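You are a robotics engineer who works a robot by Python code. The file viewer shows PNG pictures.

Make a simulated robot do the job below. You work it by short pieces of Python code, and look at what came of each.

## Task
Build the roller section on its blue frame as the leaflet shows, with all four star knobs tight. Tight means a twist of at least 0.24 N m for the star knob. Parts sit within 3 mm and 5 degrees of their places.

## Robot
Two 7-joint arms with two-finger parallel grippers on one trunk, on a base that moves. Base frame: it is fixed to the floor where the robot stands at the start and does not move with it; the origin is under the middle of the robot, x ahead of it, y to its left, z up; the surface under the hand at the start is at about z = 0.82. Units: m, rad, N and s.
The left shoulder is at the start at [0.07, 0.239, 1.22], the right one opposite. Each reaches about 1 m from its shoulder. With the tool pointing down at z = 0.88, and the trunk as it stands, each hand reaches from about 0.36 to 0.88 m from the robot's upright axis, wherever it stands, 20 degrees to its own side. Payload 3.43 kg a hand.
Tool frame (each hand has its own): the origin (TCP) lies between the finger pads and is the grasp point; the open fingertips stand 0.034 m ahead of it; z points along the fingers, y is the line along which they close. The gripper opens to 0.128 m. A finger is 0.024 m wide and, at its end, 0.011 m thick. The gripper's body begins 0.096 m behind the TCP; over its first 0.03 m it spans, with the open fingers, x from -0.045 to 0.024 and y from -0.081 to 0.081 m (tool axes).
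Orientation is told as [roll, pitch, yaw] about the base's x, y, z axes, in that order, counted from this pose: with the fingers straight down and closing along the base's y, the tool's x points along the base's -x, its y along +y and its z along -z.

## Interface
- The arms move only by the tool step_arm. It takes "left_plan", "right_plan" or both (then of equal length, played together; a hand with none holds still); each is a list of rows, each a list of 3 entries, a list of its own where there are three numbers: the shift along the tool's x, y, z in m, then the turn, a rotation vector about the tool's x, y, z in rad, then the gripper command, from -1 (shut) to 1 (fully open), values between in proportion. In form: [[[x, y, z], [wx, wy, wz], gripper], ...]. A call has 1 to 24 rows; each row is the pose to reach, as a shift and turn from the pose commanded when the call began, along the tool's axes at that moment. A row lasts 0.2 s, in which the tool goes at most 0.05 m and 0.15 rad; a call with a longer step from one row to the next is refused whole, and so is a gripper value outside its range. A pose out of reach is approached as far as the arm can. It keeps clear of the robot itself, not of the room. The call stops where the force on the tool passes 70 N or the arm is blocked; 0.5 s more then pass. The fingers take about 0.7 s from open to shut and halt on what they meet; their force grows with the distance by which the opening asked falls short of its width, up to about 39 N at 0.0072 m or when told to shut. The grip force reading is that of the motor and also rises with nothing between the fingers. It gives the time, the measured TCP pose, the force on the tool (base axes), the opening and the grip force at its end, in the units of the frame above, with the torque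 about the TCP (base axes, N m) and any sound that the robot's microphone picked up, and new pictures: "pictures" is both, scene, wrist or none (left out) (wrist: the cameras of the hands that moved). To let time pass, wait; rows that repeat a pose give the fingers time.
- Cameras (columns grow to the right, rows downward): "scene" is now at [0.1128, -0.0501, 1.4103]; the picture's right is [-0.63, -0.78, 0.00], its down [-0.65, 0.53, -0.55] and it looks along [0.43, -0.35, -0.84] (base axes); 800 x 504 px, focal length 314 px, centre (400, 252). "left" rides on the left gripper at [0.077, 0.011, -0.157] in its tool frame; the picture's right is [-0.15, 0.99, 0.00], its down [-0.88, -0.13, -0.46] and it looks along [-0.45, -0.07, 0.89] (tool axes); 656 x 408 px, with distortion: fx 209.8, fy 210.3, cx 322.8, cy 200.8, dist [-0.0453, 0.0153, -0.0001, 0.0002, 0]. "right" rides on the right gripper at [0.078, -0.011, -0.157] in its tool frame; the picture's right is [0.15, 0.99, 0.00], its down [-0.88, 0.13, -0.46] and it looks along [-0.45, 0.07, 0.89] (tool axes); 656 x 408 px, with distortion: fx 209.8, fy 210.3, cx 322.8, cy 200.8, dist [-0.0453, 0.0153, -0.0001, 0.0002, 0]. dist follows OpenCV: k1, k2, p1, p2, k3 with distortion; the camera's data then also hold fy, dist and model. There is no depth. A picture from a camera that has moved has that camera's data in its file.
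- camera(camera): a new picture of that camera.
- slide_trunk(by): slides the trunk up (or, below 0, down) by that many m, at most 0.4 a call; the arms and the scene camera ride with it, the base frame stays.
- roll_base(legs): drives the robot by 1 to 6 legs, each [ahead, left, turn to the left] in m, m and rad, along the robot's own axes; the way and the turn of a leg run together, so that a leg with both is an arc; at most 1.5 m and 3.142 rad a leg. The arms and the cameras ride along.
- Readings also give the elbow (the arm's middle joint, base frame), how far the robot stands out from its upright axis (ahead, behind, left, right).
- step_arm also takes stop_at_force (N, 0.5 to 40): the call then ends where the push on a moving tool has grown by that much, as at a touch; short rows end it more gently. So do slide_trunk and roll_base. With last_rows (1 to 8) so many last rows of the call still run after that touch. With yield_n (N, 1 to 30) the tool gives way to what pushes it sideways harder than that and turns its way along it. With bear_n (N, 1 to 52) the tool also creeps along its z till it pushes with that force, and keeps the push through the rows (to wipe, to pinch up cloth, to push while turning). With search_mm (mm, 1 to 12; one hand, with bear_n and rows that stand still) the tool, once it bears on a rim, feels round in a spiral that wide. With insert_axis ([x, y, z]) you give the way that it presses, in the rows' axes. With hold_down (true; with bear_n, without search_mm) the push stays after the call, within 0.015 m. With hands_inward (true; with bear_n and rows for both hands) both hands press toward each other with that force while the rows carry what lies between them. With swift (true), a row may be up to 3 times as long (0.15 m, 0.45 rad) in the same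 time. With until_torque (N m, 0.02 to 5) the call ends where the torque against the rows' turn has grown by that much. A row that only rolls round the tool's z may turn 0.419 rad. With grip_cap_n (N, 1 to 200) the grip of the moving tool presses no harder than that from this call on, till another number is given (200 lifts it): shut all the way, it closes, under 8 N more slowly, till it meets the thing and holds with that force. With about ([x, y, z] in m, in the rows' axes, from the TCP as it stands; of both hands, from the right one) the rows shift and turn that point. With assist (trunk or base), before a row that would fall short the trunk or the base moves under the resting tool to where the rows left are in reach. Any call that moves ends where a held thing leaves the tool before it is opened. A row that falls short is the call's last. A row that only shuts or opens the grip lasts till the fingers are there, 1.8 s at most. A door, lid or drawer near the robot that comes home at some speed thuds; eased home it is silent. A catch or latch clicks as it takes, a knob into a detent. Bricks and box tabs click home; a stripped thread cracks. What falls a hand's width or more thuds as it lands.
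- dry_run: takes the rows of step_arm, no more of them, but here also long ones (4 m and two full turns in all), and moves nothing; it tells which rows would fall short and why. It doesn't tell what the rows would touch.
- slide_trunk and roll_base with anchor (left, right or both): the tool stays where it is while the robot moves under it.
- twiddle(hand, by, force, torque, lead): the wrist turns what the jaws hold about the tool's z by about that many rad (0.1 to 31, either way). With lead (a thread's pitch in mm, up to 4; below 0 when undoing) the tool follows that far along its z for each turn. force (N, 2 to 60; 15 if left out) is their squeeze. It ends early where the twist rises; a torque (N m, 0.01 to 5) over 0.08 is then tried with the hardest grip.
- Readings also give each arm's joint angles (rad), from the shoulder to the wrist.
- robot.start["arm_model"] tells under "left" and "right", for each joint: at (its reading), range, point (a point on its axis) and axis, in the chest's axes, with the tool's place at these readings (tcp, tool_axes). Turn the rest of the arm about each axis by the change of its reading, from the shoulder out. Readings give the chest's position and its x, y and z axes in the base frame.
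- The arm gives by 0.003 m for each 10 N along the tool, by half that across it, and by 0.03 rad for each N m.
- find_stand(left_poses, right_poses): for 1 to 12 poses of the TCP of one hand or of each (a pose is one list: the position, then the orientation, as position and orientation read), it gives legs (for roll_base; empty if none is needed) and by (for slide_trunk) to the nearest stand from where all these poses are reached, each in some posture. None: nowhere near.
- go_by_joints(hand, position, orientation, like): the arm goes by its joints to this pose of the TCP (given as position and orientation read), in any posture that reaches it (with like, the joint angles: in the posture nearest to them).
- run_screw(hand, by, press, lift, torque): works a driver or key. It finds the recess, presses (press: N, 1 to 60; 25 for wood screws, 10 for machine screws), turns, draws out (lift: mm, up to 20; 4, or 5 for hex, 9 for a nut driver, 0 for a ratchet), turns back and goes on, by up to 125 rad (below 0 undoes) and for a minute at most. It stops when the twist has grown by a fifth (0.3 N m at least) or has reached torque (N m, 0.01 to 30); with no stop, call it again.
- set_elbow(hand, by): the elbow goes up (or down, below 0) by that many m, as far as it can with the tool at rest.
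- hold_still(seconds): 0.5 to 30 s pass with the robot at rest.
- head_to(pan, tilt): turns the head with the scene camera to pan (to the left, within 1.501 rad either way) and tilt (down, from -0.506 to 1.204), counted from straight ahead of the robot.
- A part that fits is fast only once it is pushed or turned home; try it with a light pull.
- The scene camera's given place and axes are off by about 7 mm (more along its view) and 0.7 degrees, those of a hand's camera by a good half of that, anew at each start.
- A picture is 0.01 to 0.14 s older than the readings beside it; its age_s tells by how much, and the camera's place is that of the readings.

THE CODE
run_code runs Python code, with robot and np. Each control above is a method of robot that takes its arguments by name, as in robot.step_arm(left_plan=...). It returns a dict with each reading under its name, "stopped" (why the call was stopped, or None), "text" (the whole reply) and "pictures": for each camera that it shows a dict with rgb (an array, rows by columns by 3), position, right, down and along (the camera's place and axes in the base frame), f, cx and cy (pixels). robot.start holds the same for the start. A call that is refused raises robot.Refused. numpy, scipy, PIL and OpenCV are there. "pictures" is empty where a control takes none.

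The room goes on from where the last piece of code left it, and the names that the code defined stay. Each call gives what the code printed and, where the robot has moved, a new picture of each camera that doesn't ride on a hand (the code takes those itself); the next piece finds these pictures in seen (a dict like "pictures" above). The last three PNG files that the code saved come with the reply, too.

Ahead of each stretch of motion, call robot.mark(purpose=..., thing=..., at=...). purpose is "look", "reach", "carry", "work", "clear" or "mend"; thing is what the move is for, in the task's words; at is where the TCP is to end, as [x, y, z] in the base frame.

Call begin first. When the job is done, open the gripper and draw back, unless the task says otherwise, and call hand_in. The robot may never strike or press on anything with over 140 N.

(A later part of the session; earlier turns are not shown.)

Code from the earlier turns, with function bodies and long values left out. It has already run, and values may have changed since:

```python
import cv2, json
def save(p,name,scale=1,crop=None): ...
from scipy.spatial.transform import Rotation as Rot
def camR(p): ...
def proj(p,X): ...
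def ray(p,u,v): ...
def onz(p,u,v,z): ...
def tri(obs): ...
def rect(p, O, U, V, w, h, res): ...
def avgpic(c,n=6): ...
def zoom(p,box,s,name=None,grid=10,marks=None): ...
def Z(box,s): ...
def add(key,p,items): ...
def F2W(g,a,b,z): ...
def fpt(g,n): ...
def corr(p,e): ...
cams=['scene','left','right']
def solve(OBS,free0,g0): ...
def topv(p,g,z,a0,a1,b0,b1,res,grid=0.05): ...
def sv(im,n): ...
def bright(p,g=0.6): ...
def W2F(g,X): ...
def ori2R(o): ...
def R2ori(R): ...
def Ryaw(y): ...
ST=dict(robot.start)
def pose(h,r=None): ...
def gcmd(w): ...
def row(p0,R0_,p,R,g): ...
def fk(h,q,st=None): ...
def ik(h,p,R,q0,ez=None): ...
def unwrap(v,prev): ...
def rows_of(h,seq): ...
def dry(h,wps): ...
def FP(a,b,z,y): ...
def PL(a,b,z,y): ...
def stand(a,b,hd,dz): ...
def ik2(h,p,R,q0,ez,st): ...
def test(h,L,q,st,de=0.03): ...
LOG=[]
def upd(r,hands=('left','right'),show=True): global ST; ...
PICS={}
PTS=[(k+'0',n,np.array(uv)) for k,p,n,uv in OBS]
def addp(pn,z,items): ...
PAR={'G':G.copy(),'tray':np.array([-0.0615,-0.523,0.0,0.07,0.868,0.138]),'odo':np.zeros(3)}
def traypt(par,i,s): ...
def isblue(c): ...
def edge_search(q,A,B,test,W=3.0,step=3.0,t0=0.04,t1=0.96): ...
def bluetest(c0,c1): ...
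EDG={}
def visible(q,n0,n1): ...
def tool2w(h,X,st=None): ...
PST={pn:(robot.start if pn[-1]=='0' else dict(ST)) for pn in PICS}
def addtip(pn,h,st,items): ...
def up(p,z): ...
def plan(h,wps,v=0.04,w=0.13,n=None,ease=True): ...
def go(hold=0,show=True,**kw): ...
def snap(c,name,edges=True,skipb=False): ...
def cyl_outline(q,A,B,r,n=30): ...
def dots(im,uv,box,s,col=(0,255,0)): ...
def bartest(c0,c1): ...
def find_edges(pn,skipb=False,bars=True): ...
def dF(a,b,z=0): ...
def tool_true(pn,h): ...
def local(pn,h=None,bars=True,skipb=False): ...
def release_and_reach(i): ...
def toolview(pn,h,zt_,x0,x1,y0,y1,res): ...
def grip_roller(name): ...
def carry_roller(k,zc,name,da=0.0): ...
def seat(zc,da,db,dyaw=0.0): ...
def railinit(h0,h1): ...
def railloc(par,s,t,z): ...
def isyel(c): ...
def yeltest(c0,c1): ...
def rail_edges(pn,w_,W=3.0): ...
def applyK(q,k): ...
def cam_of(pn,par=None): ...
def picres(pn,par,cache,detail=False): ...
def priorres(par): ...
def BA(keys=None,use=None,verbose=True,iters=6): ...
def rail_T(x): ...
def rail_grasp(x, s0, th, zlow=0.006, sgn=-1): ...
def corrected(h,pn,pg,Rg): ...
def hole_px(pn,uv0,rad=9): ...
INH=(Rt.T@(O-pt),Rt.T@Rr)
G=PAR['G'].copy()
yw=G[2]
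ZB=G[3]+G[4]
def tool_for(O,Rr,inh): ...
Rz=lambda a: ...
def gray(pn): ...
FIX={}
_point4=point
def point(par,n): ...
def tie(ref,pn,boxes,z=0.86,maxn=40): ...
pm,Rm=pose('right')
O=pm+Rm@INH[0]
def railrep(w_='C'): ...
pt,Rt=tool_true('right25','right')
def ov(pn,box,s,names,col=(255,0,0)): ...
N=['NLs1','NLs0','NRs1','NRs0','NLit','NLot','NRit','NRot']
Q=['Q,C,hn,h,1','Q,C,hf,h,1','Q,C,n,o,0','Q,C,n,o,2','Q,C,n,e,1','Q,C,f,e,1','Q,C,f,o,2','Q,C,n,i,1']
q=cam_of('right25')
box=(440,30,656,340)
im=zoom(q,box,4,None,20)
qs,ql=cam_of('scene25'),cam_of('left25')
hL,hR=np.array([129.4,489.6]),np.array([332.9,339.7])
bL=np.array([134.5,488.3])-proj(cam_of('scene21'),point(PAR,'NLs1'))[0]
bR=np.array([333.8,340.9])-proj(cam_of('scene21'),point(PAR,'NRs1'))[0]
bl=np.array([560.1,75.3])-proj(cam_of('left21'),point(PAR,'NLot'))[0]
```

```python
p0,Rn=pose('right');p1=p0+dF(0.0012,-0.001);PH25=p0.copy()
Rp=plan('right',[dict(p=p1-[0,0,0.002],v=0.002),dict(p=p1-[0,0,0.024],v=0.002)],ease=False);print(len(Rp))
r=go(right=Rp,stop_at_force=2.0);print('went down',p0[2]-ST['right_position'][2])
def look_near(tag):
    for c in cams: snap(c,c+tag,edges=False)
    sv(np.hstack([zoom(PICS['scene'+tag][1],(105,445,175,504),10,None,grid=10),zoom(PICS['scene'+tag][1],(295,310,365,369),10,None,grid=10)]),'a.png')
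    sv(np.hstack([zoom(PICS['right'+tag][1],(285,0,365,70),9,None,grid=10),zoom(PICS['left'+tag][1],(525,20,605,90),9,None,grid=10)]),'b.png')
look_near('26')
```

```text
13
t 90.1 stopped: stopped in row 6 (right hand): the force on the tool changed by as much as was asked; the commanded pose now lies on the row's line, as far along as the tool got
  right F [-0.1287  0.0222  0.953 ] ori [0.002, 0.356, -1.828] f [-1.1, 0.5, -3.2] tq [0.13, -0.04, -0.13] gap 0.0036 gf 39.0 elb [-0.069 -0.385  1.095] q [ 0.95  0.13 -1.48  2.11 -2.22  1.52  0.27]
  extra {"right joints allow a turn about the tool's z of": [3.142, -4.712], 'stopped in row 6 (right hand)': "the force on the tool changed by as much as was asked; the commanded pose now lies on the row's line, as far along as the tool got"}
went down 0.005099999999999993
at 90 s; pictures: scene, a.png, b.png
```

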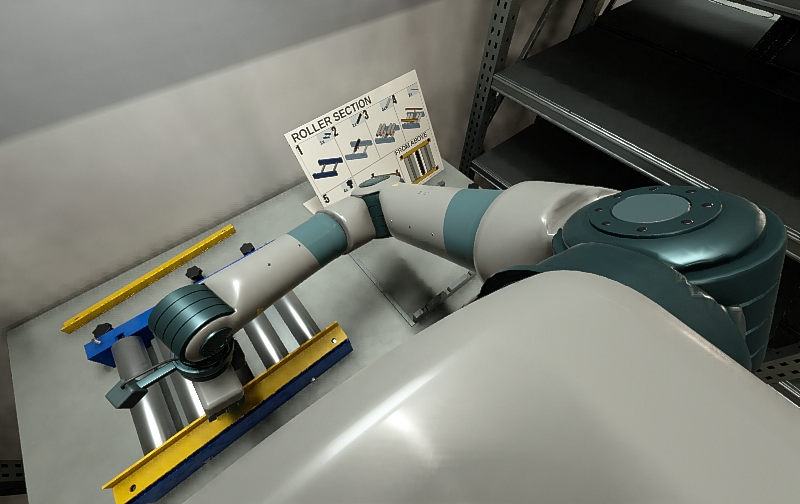

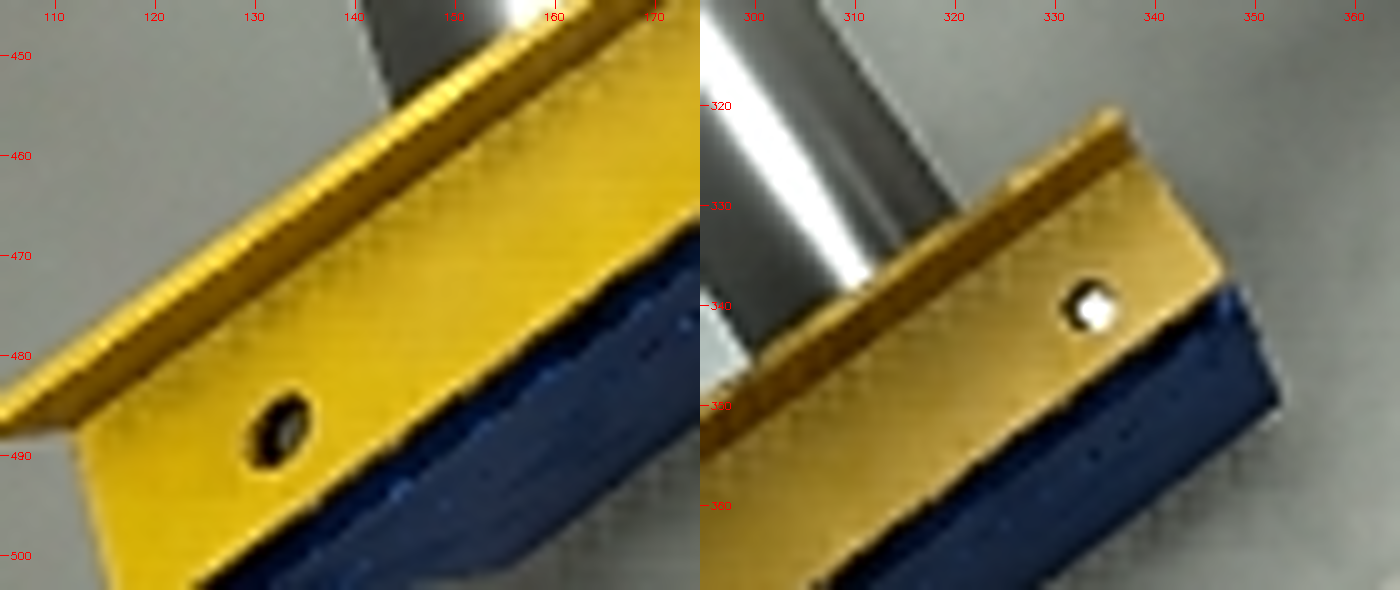

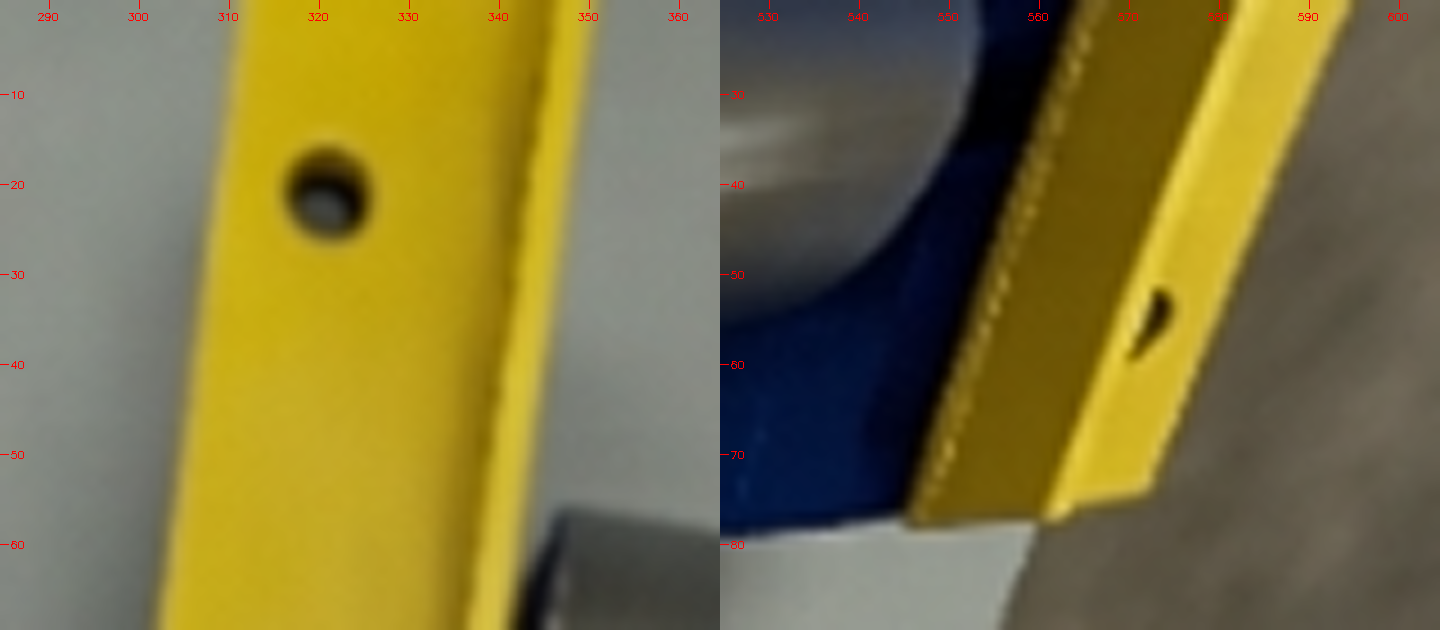

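```python
def near_table(tag,hL,hR,cL,hs):
    for c in['scene','left']: PAR.setdefault('d'+c+tag,np.zeros(6))
    tie('scene21','scene'+tag,[(0,200,420,504),(280,60,440,170)]);tie('left21','left'+tag,[(230,0,540,200)])
    for c in['scene','left']:
        find_edges(c+tag,bars=False);rail_edges(c+tag,'A');BA(keys=['d'+c+tag],use=[c+tag],verbose=False)
    qs,ql=cam_of('scene'+tag),cam_of('left'+tag)
    for h in hs:
        z=ZB+0.0145+h;A=W2F(G,onz(qs,*(np.array(hL)-bL),z))-[-G[8],G[9],z];B=W2F(G,onz(qs,*(np.array(hR)-bR),z))-[-G[8],-G[9],z]
        C=W2F(G,onz(ql,*(np.array(cL)-bl),z))-[-G[7],G[5],z]
        print(h,'scene L',(A[:2]*1000).round(1),'scene R',(B[:2]*1000).round(1),'left cam corner',(C[:2]*1000).round(1))
near_table('26',(132.5,487.6),(333.5,340.0),(572.5,74.05),[0.003,0.004,0.005,0.006,0.007])
p=avgpic('right',4);zoom(bright(p,.6),(309,9,333,33),30,'a.png',grid=5)
print(LOG[-1]['text'])
```

```text
tie scene26 23 shift [ 0.1241 -0.4377] [0.1475 0.1178]
tie left26 60 shift [-0.4062  0.1573] [0.2692 0.1722]
0.003 scene L [1.2 0.9] scene R [0.2 0.1] left cam corner [-0.5  0.2]
0.004 scene L [0.8 0.3] scene R [-0.2  0.1] left cam corner [0.6 0.1]
0.005 scene L [ 0.4 -0.2] scene R [-0.5  0.1] left cam corner [1.7 0.1]
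0.006 scene L [ 0.  -0.8] scene R [-0.9  0.2] left cam corner [ 2.7 -0. ]
0.007 scene L [-0.4 -1.4] scene R [-1.3  0.2] left cam corner [ 3.8 -0.1]
time: 90.1
left_position: [0.7752, 0.0417, 1.13]
left_orientation: [0.001, 0.001, 1.303]
left_force: [-0.3, -0.4, 0.2]
left_ft_torque: [-0.01, -0.02, 0.03]
left_finger_gap: 0.128
left_gripper_force: 0.1
left_joint angles: [1.56, 0.726, -1.463, 1.216, -1.616, 1.662, -1.08]
left_elbow: [0.5034, 0.2477, 1.3407]
right_position: [0.3559, -0.0831, 0.953]
right_orientation: [0.002, 0.356, -1.828]
right_force: [-1.1, 0.5, -3.2]
right_ft_torque: [0.13, -0.04, -0.13]
right_finger_gap: 0.0036
right_gripper_force: 39.0
right_joint angles: [0.951, 0.134, -1.482, 2.108, -2.22, 1.524, 0.269]
right_elbow: [0.3088, -0.492, 1.0946]
right joints allow a turn about the tool's z of: [3.142, -4.712]
trunk travel left (down, up): [-0.821, 0.119]
robot x, y, heading: [-0.0298, -0.1238, -0.273]
stands out: [0.81, 0.299, 0.576, 0.336]
chest position: [-0.0192, -0.1231, 1.3406]
chest axes: [[0.9641, -0.2654, -0.0043], [0.2654, 0.9641, -0.0015], [0.0045, 0.0003, 1.0]]
head pan, tilt: [-0.682, 0.986]
stopped in row 6 (right hand): the force on the tool changed by as much as was asked; the commanded pose now lies on the row's line, as far along as the tool got
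at 90 s; pictures: a.png
```

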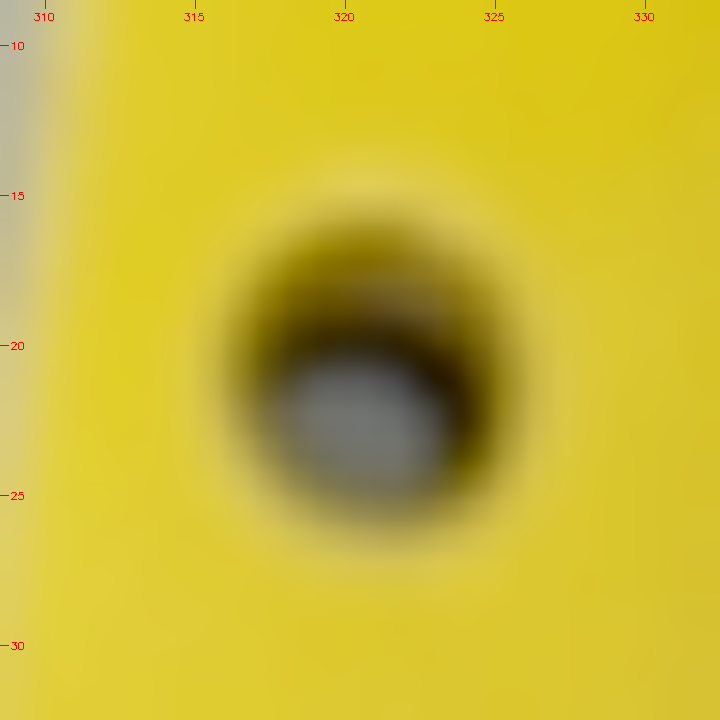

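```python
p0,Rn=pose('right');piv=F2W(G,-G[8],-G[9],p0[2]);da=0.0024
p1=piv+Rz(da)@(p0-piv)+dF(0.0001,-0.0001);R1=Rz(da)@Rn
Rp=[row(p0,Rn,p1+[0,0,0.0003],R1,-1)]+[row(p0,Rn,p1-[0,0,z],R1,-1) for z in np.arange(0.001,0.0185,0.002)];print(len(Rp))
r=go(right=Rp,stop_at_force=3.0);print('went down',p0[2]-ST['right_position'][2])
look_near('27')
```

```text
10
t 91.5 stopped: stopped in row 4 (right hand): the force on the tool changed by as much as was asked; the commanded pose now lies on the row's line, as far along as the tool got
  right F [-0.1286  0.0231  0.9528] ori [0.002, 0.355, -1.828] f [-1.8, -0.4, -4.5] tq [0.1, 0.02, -0.05] gap 0.0036 gf 39.4 elb [-0.07  -0.386  1.094] q [ 0.95  0.13 -1.48  2.11 -2.22  1.52  0.27]
  extra {"right joints allow a turn about the tool's z of": [3.142, -4.712], 'stopped in row 4 (right hand)': "the force on the tool changed by as much as was asked; the commanded pose now lies on the row's line, as far along as the tool got"}
went down 0.00019999999999997797
at 91 s; pictures: scene, a.png, b.png
```

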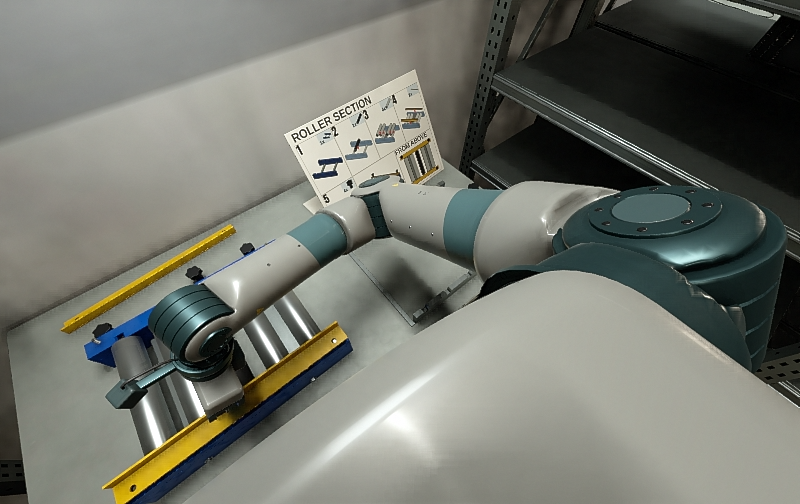

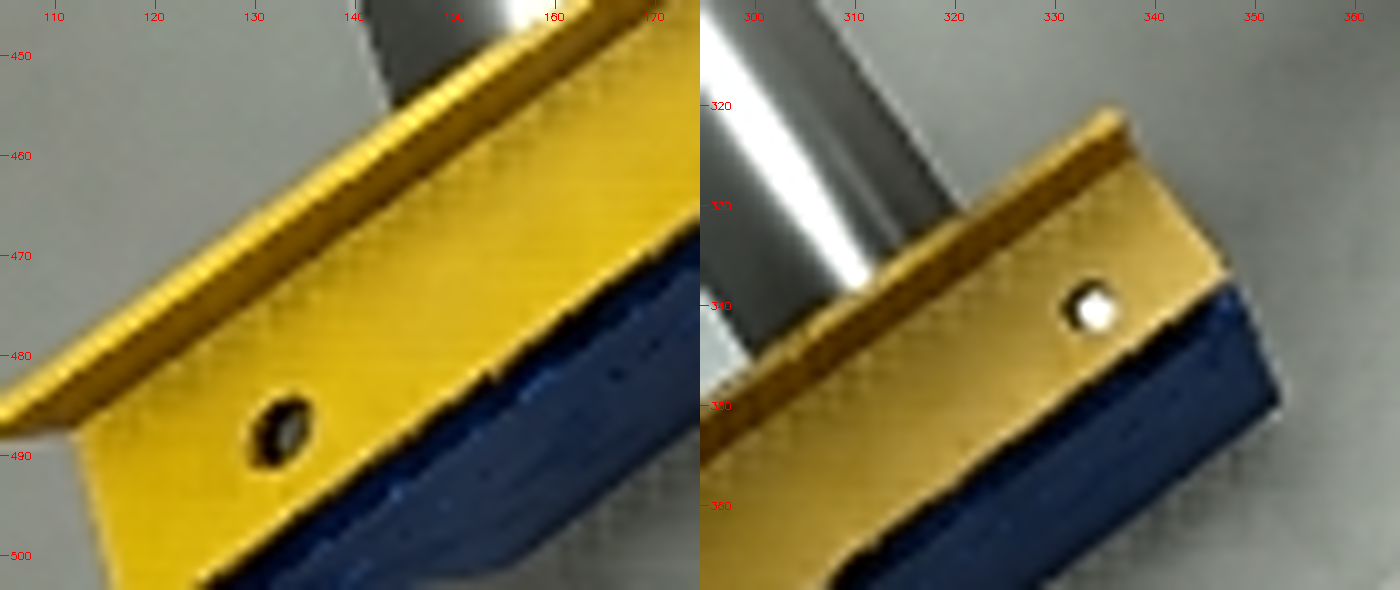

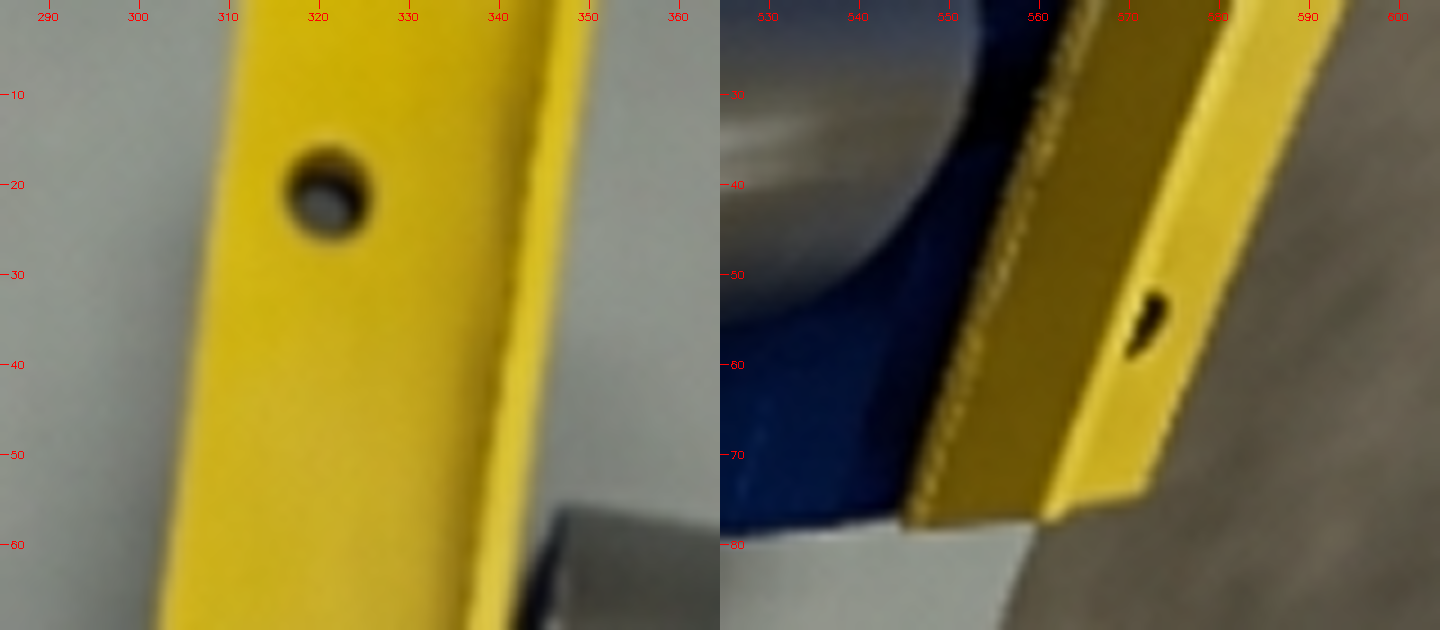

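```python
r=upd(robot.hold_still(seconds=0.6),['right'])
near_table('27',(132.6,487.8),(333.5,340.0),(572.0,74.2),[0.002,0.003,0.004,0.005])
p=avgpic('right',4);sv(np.hstack([zoom(bright(PICS['right26'][1],.6),(309,9,333,33),30,None,grid=5),zoom(bright(p,.6),(309,9,333,33),30,None,grid=5)]),'a.png')
```

```text
t 92.1 stopped: None
  right F [-0.1286  0.0232  0.9529] ori [0.002, 0.355, -1.828] f [-2.5, -1.0, -3.8] tq [0.03, 0.02, -0.1] gap 0.0036 gf 39.0 elb [-0.07  -0.386  1.094] q [ 0.95  0.13 -1.48  2.11 -2.22  1.52  0.27]
  extra {'left_mean force': [-0.14, -0.17, 0.29], 'right_mean force': [-2.17, -1.53, -3.15]}
tie scene27 23 shift [ 0.2313 -0.4846] [0.1443 0.1318]
tie left27 57 shift [-0.3307  0.0712] [0.2471 0.1377]
0.002 scene L [1.3 1.4] scene R [0.8 0.1] left cam corner [-0.9  0.4]
0.003 scene L [1.  0.9] scene R [0.4 0.1] left cam corner [0.2 0.3]
0.004 scene L [0.6 0.3] scene R [0.  0.1] left cam corner [1.2 0.2]
0.005 scene L [ 0.2 -0.2] scene R [-0.4  0.2] left cam corner [2.3 0.1]
at 92 s; pictures: scene, a.png
```

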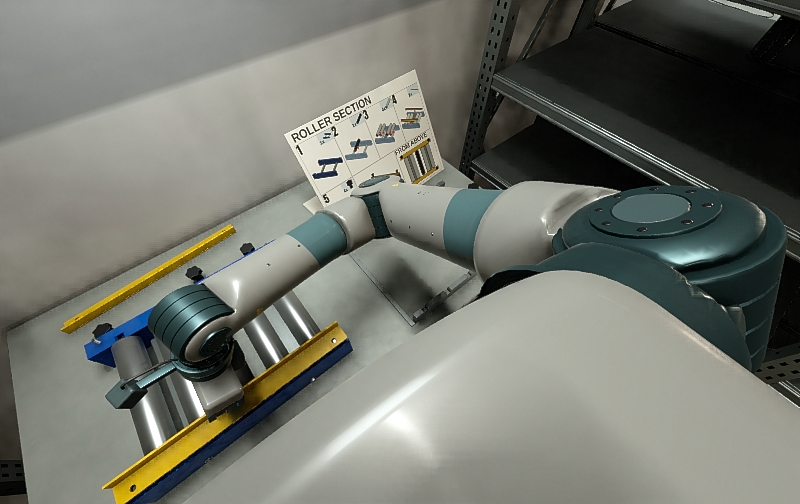

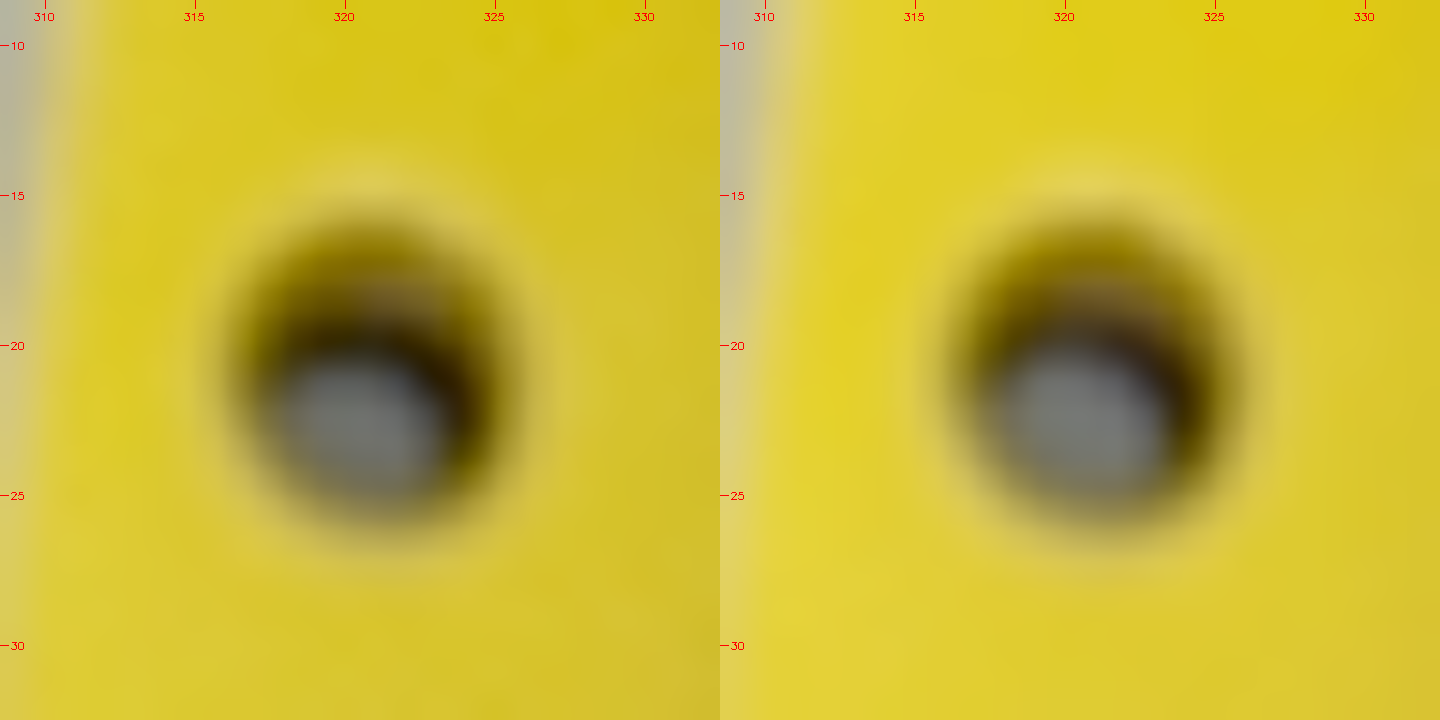

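```python
p0,Rn=pose('right');p1=p0+dF(-0.0006,-0.001)
Rp=[row(p0,Rn,p1-[0,0,z],Rn,-1) for z in np.arange(0.001,0.0185,0.002)];print(len(Rp))
r=go(right=Rp,stop_at_force=9.0);print('went down',p0[2]-ST['right_position'][2])
look_near('28')
```

```text
9
t 94.2 stopped: None
  right F [-0.1295  0.0211  0.9391] ori [0.002, 0.352, -1.827] f [0.8, 0.5, 6.2] tq [-0.07, 0.1, 0.03] gap 0.0036 gf 39.3 elb [-0.073 -0.386  1.09 ] q [ 0.93  0.14 -1.5   2.09 -2.24  1.5   0.25]
  extra {"right joints allow a turn about the tool's z of": [3.316, -4.712]}
went down 0.013799999999999923
at 94 s; pictures: scene, a.png, b.png
```

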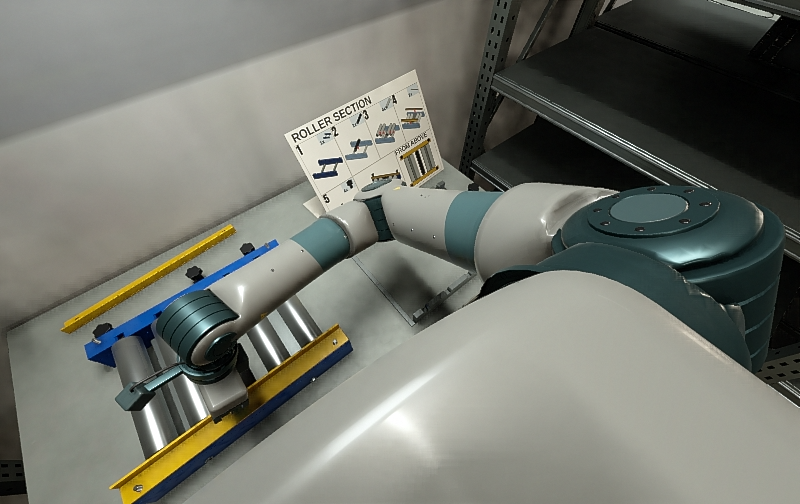

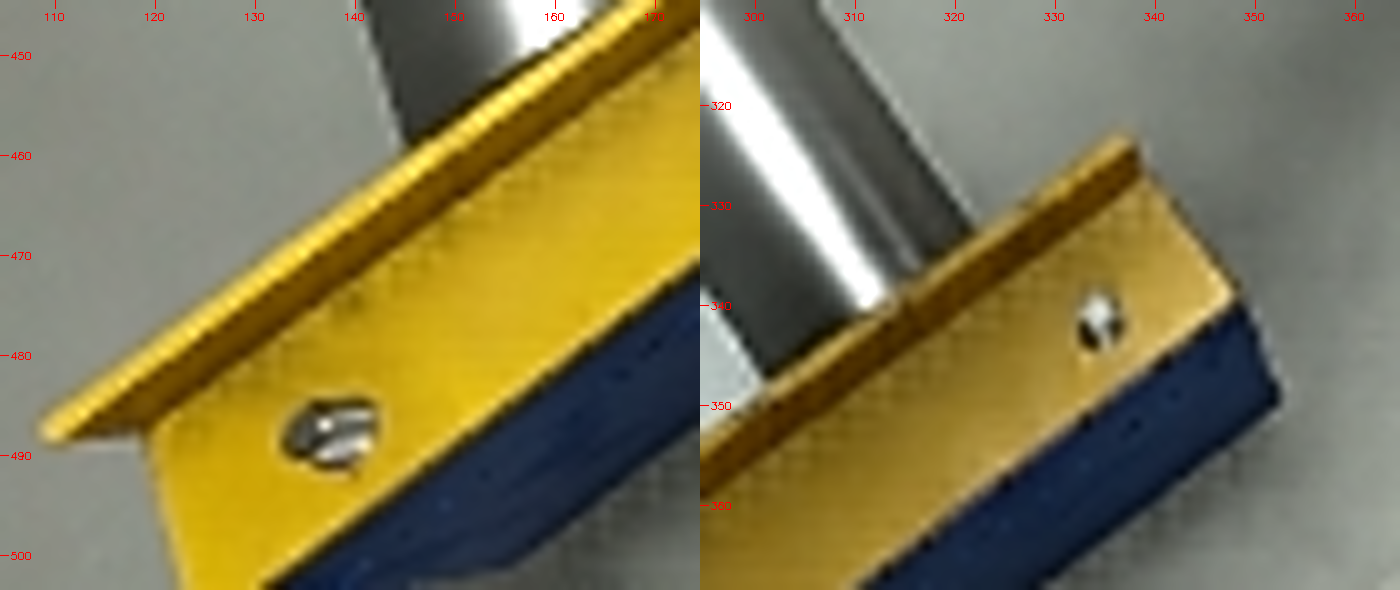

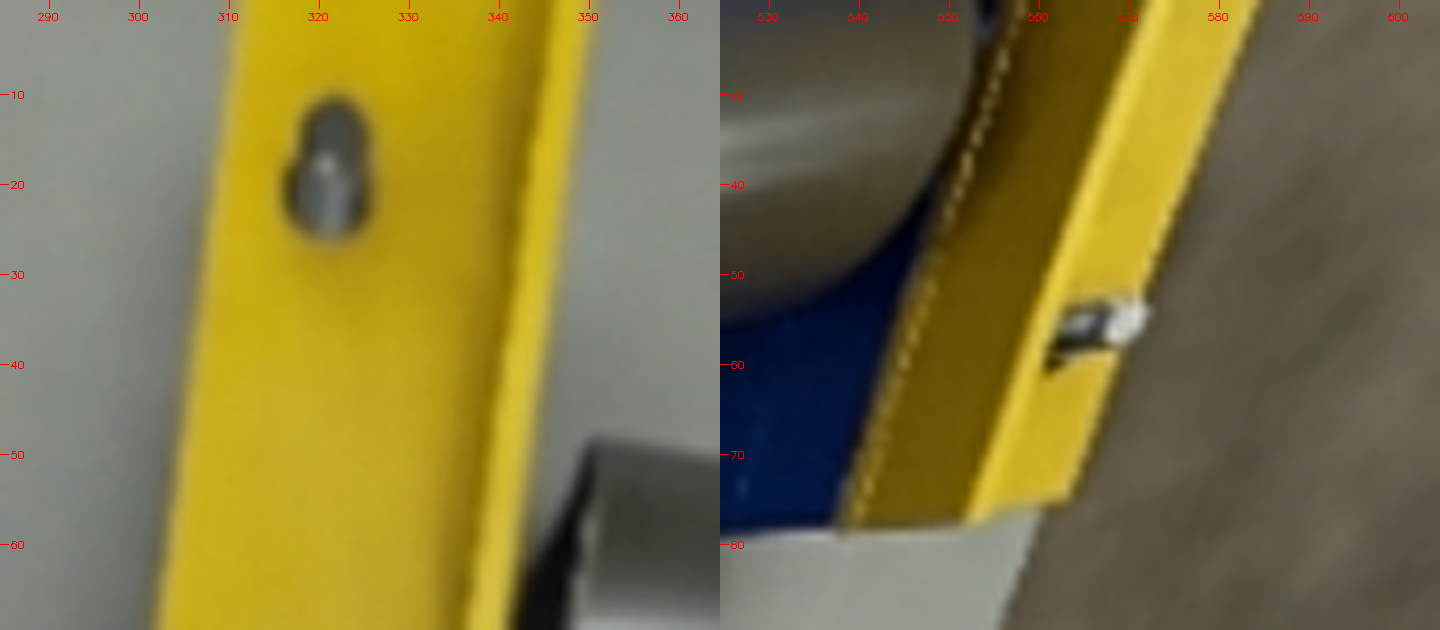

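```python
def zb(pn,c,r,s,g=.45): 
    u,v=int(c[0]),int(c[1]);h,w=PICS[pn][1]['rgb'].shape[:2];u=min(max(u,r),w-r);v=min(max(v,r),h-r)
    return zoom(bright(PICS[pn][1],g),(u-r,v-r,u+r,v+r),s,None,10)
L=[]
for pn,k in[('right14','k4'),('right17','k4'),('right5','k4'),('right0','k4'),('left1','k4'),('right24','k2')]:
    PAR.setdefault('d'+pn,np.zeros(6));L.append(zb(pn,proj(cam_of(pn),PAR[k]-[0,0,.015])[0],36,7))
sv(np.vstack([np.hstack(L[:3]),np.hstack(L[3:])]),'a.png')
L=[]
for pn,k in[('left21','k1'),('left2','k1'),('left2','k2'),('left2','k3'),('scene21','k1'),('scene21','k2')]:
    L.append(zb(pn,proj(cam_of(pn),PAR[k]-[0,0,.015])[0],18,14))
sv(np.vstack([np.hstack(L[:3]),np.hstack(L[3:])]),'b.png')
zoom(PICS['right19'][1],(15,265,95,315),14,'c.png',grid=0)
```

```text
at 94 s; pictures: a.png, b.png, c.png
```

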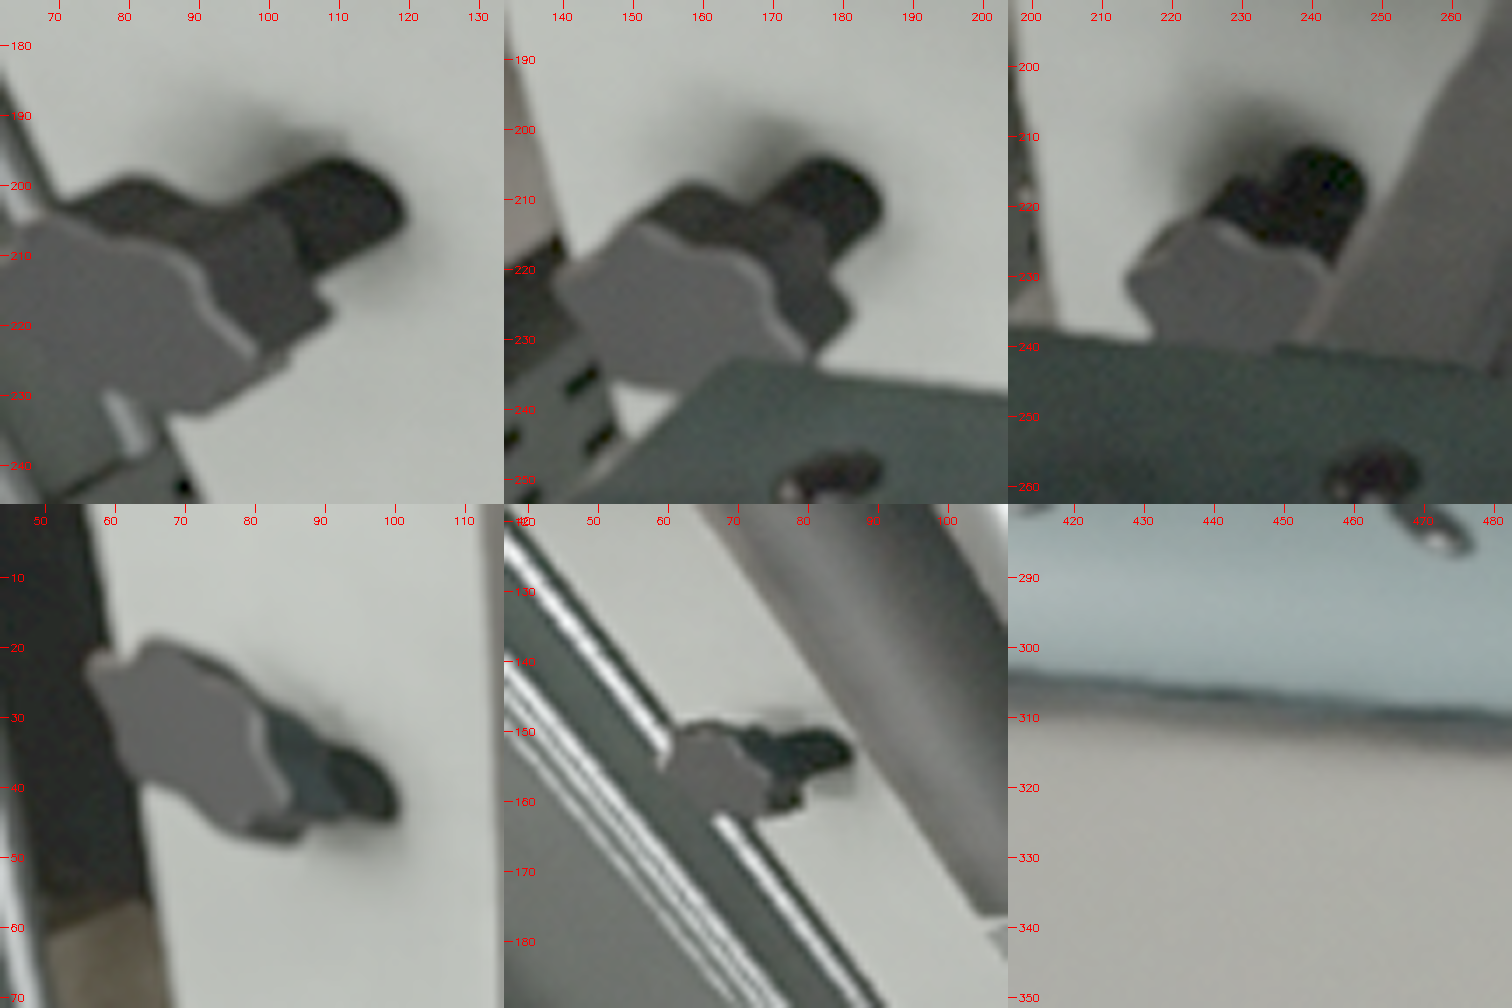

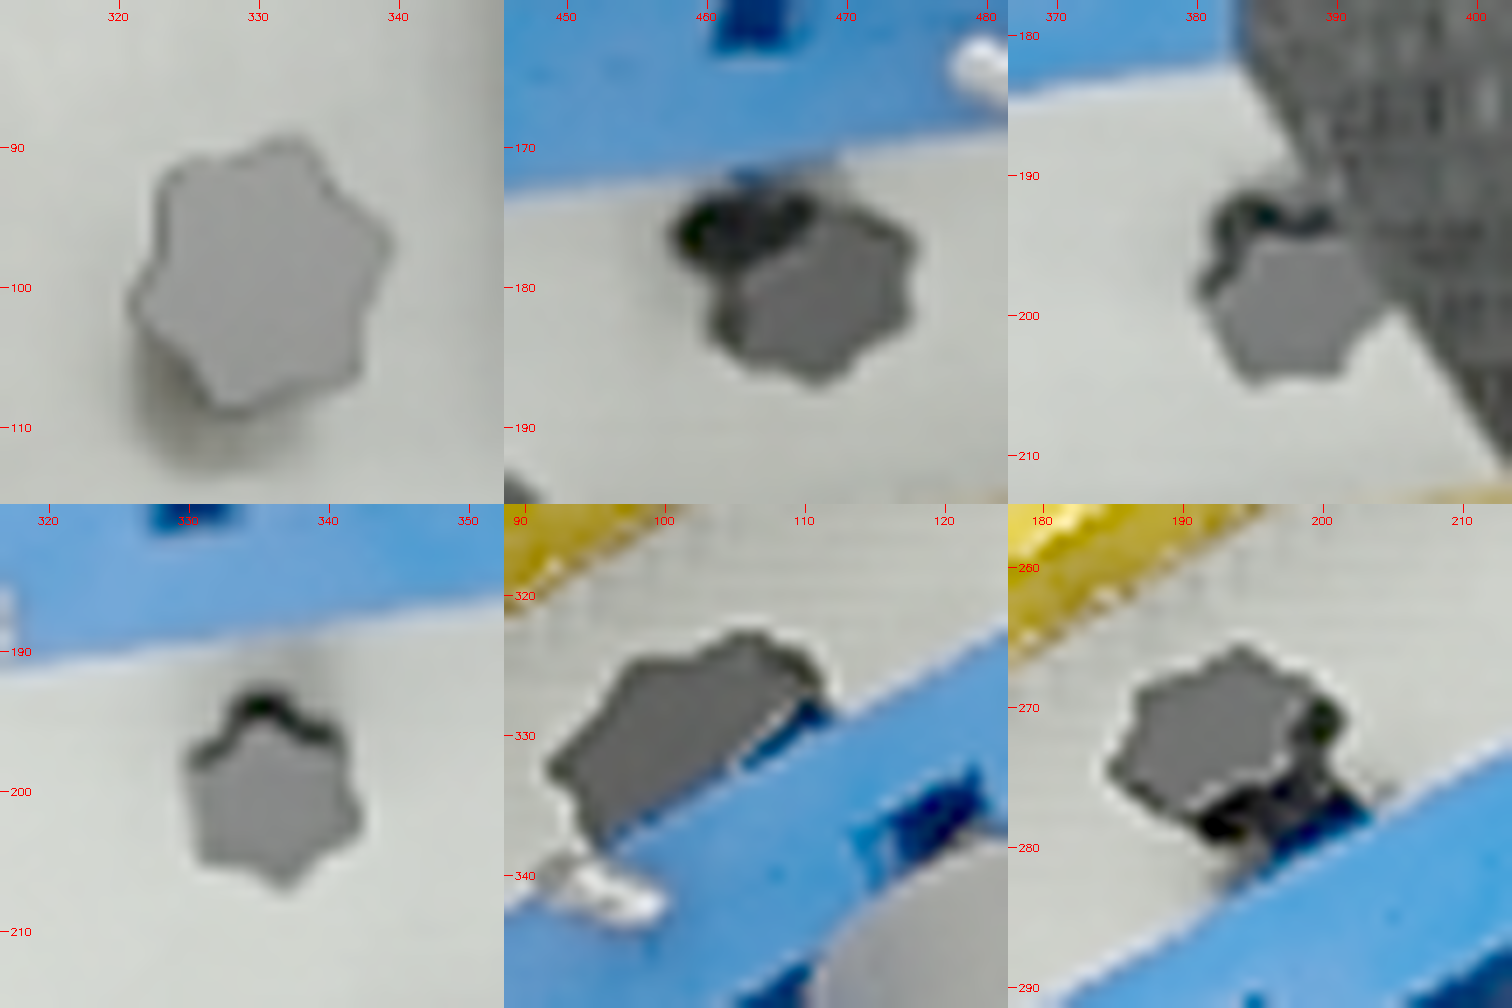

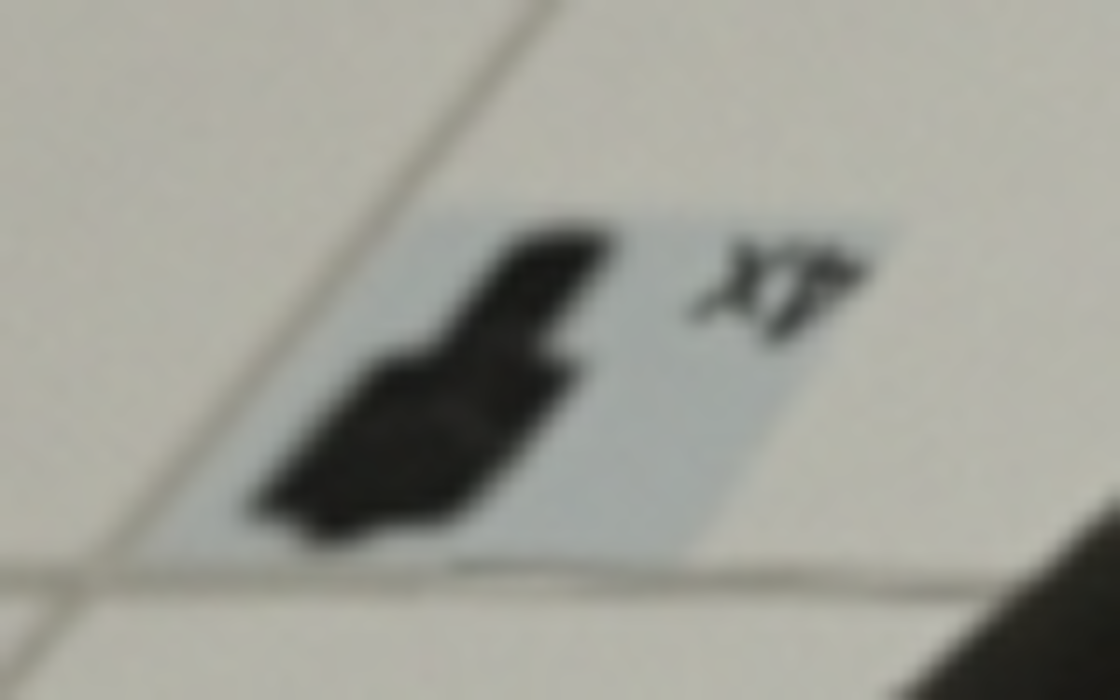

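```python
q=cam_of('scene2');pt,Rt=pose('left',PST['scene2']);box=(60,20,290,250);im=zoom(bright(q,.6),box,5,None,20)
def boxpts(x0,x1,y,z0,z1):
    P_=[]
    for t in np.linspace(0,1,15):
        for x in(x0,x1):
            for z in(z0,z1): P_.append([x,-y+2*y*t,z])
            for s in(-1,1): P_.append([x,s*y,z0+t*(z1-z0)])
        for s in(-1,1):
            for z in(z0,z1): P_.append([x0+t*(x1-x0),s*y,z])
    return np.array(P_)
dots(im,proj(q,pt+boxpts(-.045,.024,.081,-.096,-.126)@Rt.T),box,5,(255,0,0))
dots(im,proj(q,pt+boxpts(-.045,.024,.081,-.126,-.16)@Rt.T),box,5,(0,255,0))
sv(im,'a.png')
q=cam_of('left21')
print('wall foot',[W2F(G,onz(q,u,v,0)) for u,v in[(312,192),(324,260)]]);print('table back',[W2F(G,onz(q,u,v,0.819)) for u,v in[(220,0),(273,194)]])
q=cam_of('left0');print('wall foot',[W2F(G,onz(q,u,v,0)) for u,v in[(480,185),(552,194)]])
print('RA',W2F(G,np.r_[PAR['RA'][:2],0]),PAR['RA'][2]-yw-np.pi/2)
zoom(bright(PICS['left21'][1],.7),(200,0,420,270),4,'b.png',grid=20)
```

```text
wall foot [array([0.3738, 0.7674, 0.    ]), array([0.3808, 1.3788, 0.    ])]
table back [array([0.3714, 0.0172, 0.819 ]), array([0.3729, 0.3818, 0.819 ])]
wall foot [array([0.3853, 1.2823, 0.    ]), array([0.3878, 1.8535, 0.    ])]
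RA [0.3203 0.0661 0.    ] 0.09626295739866064
at 94 s; pictures: a.png, b.png
```

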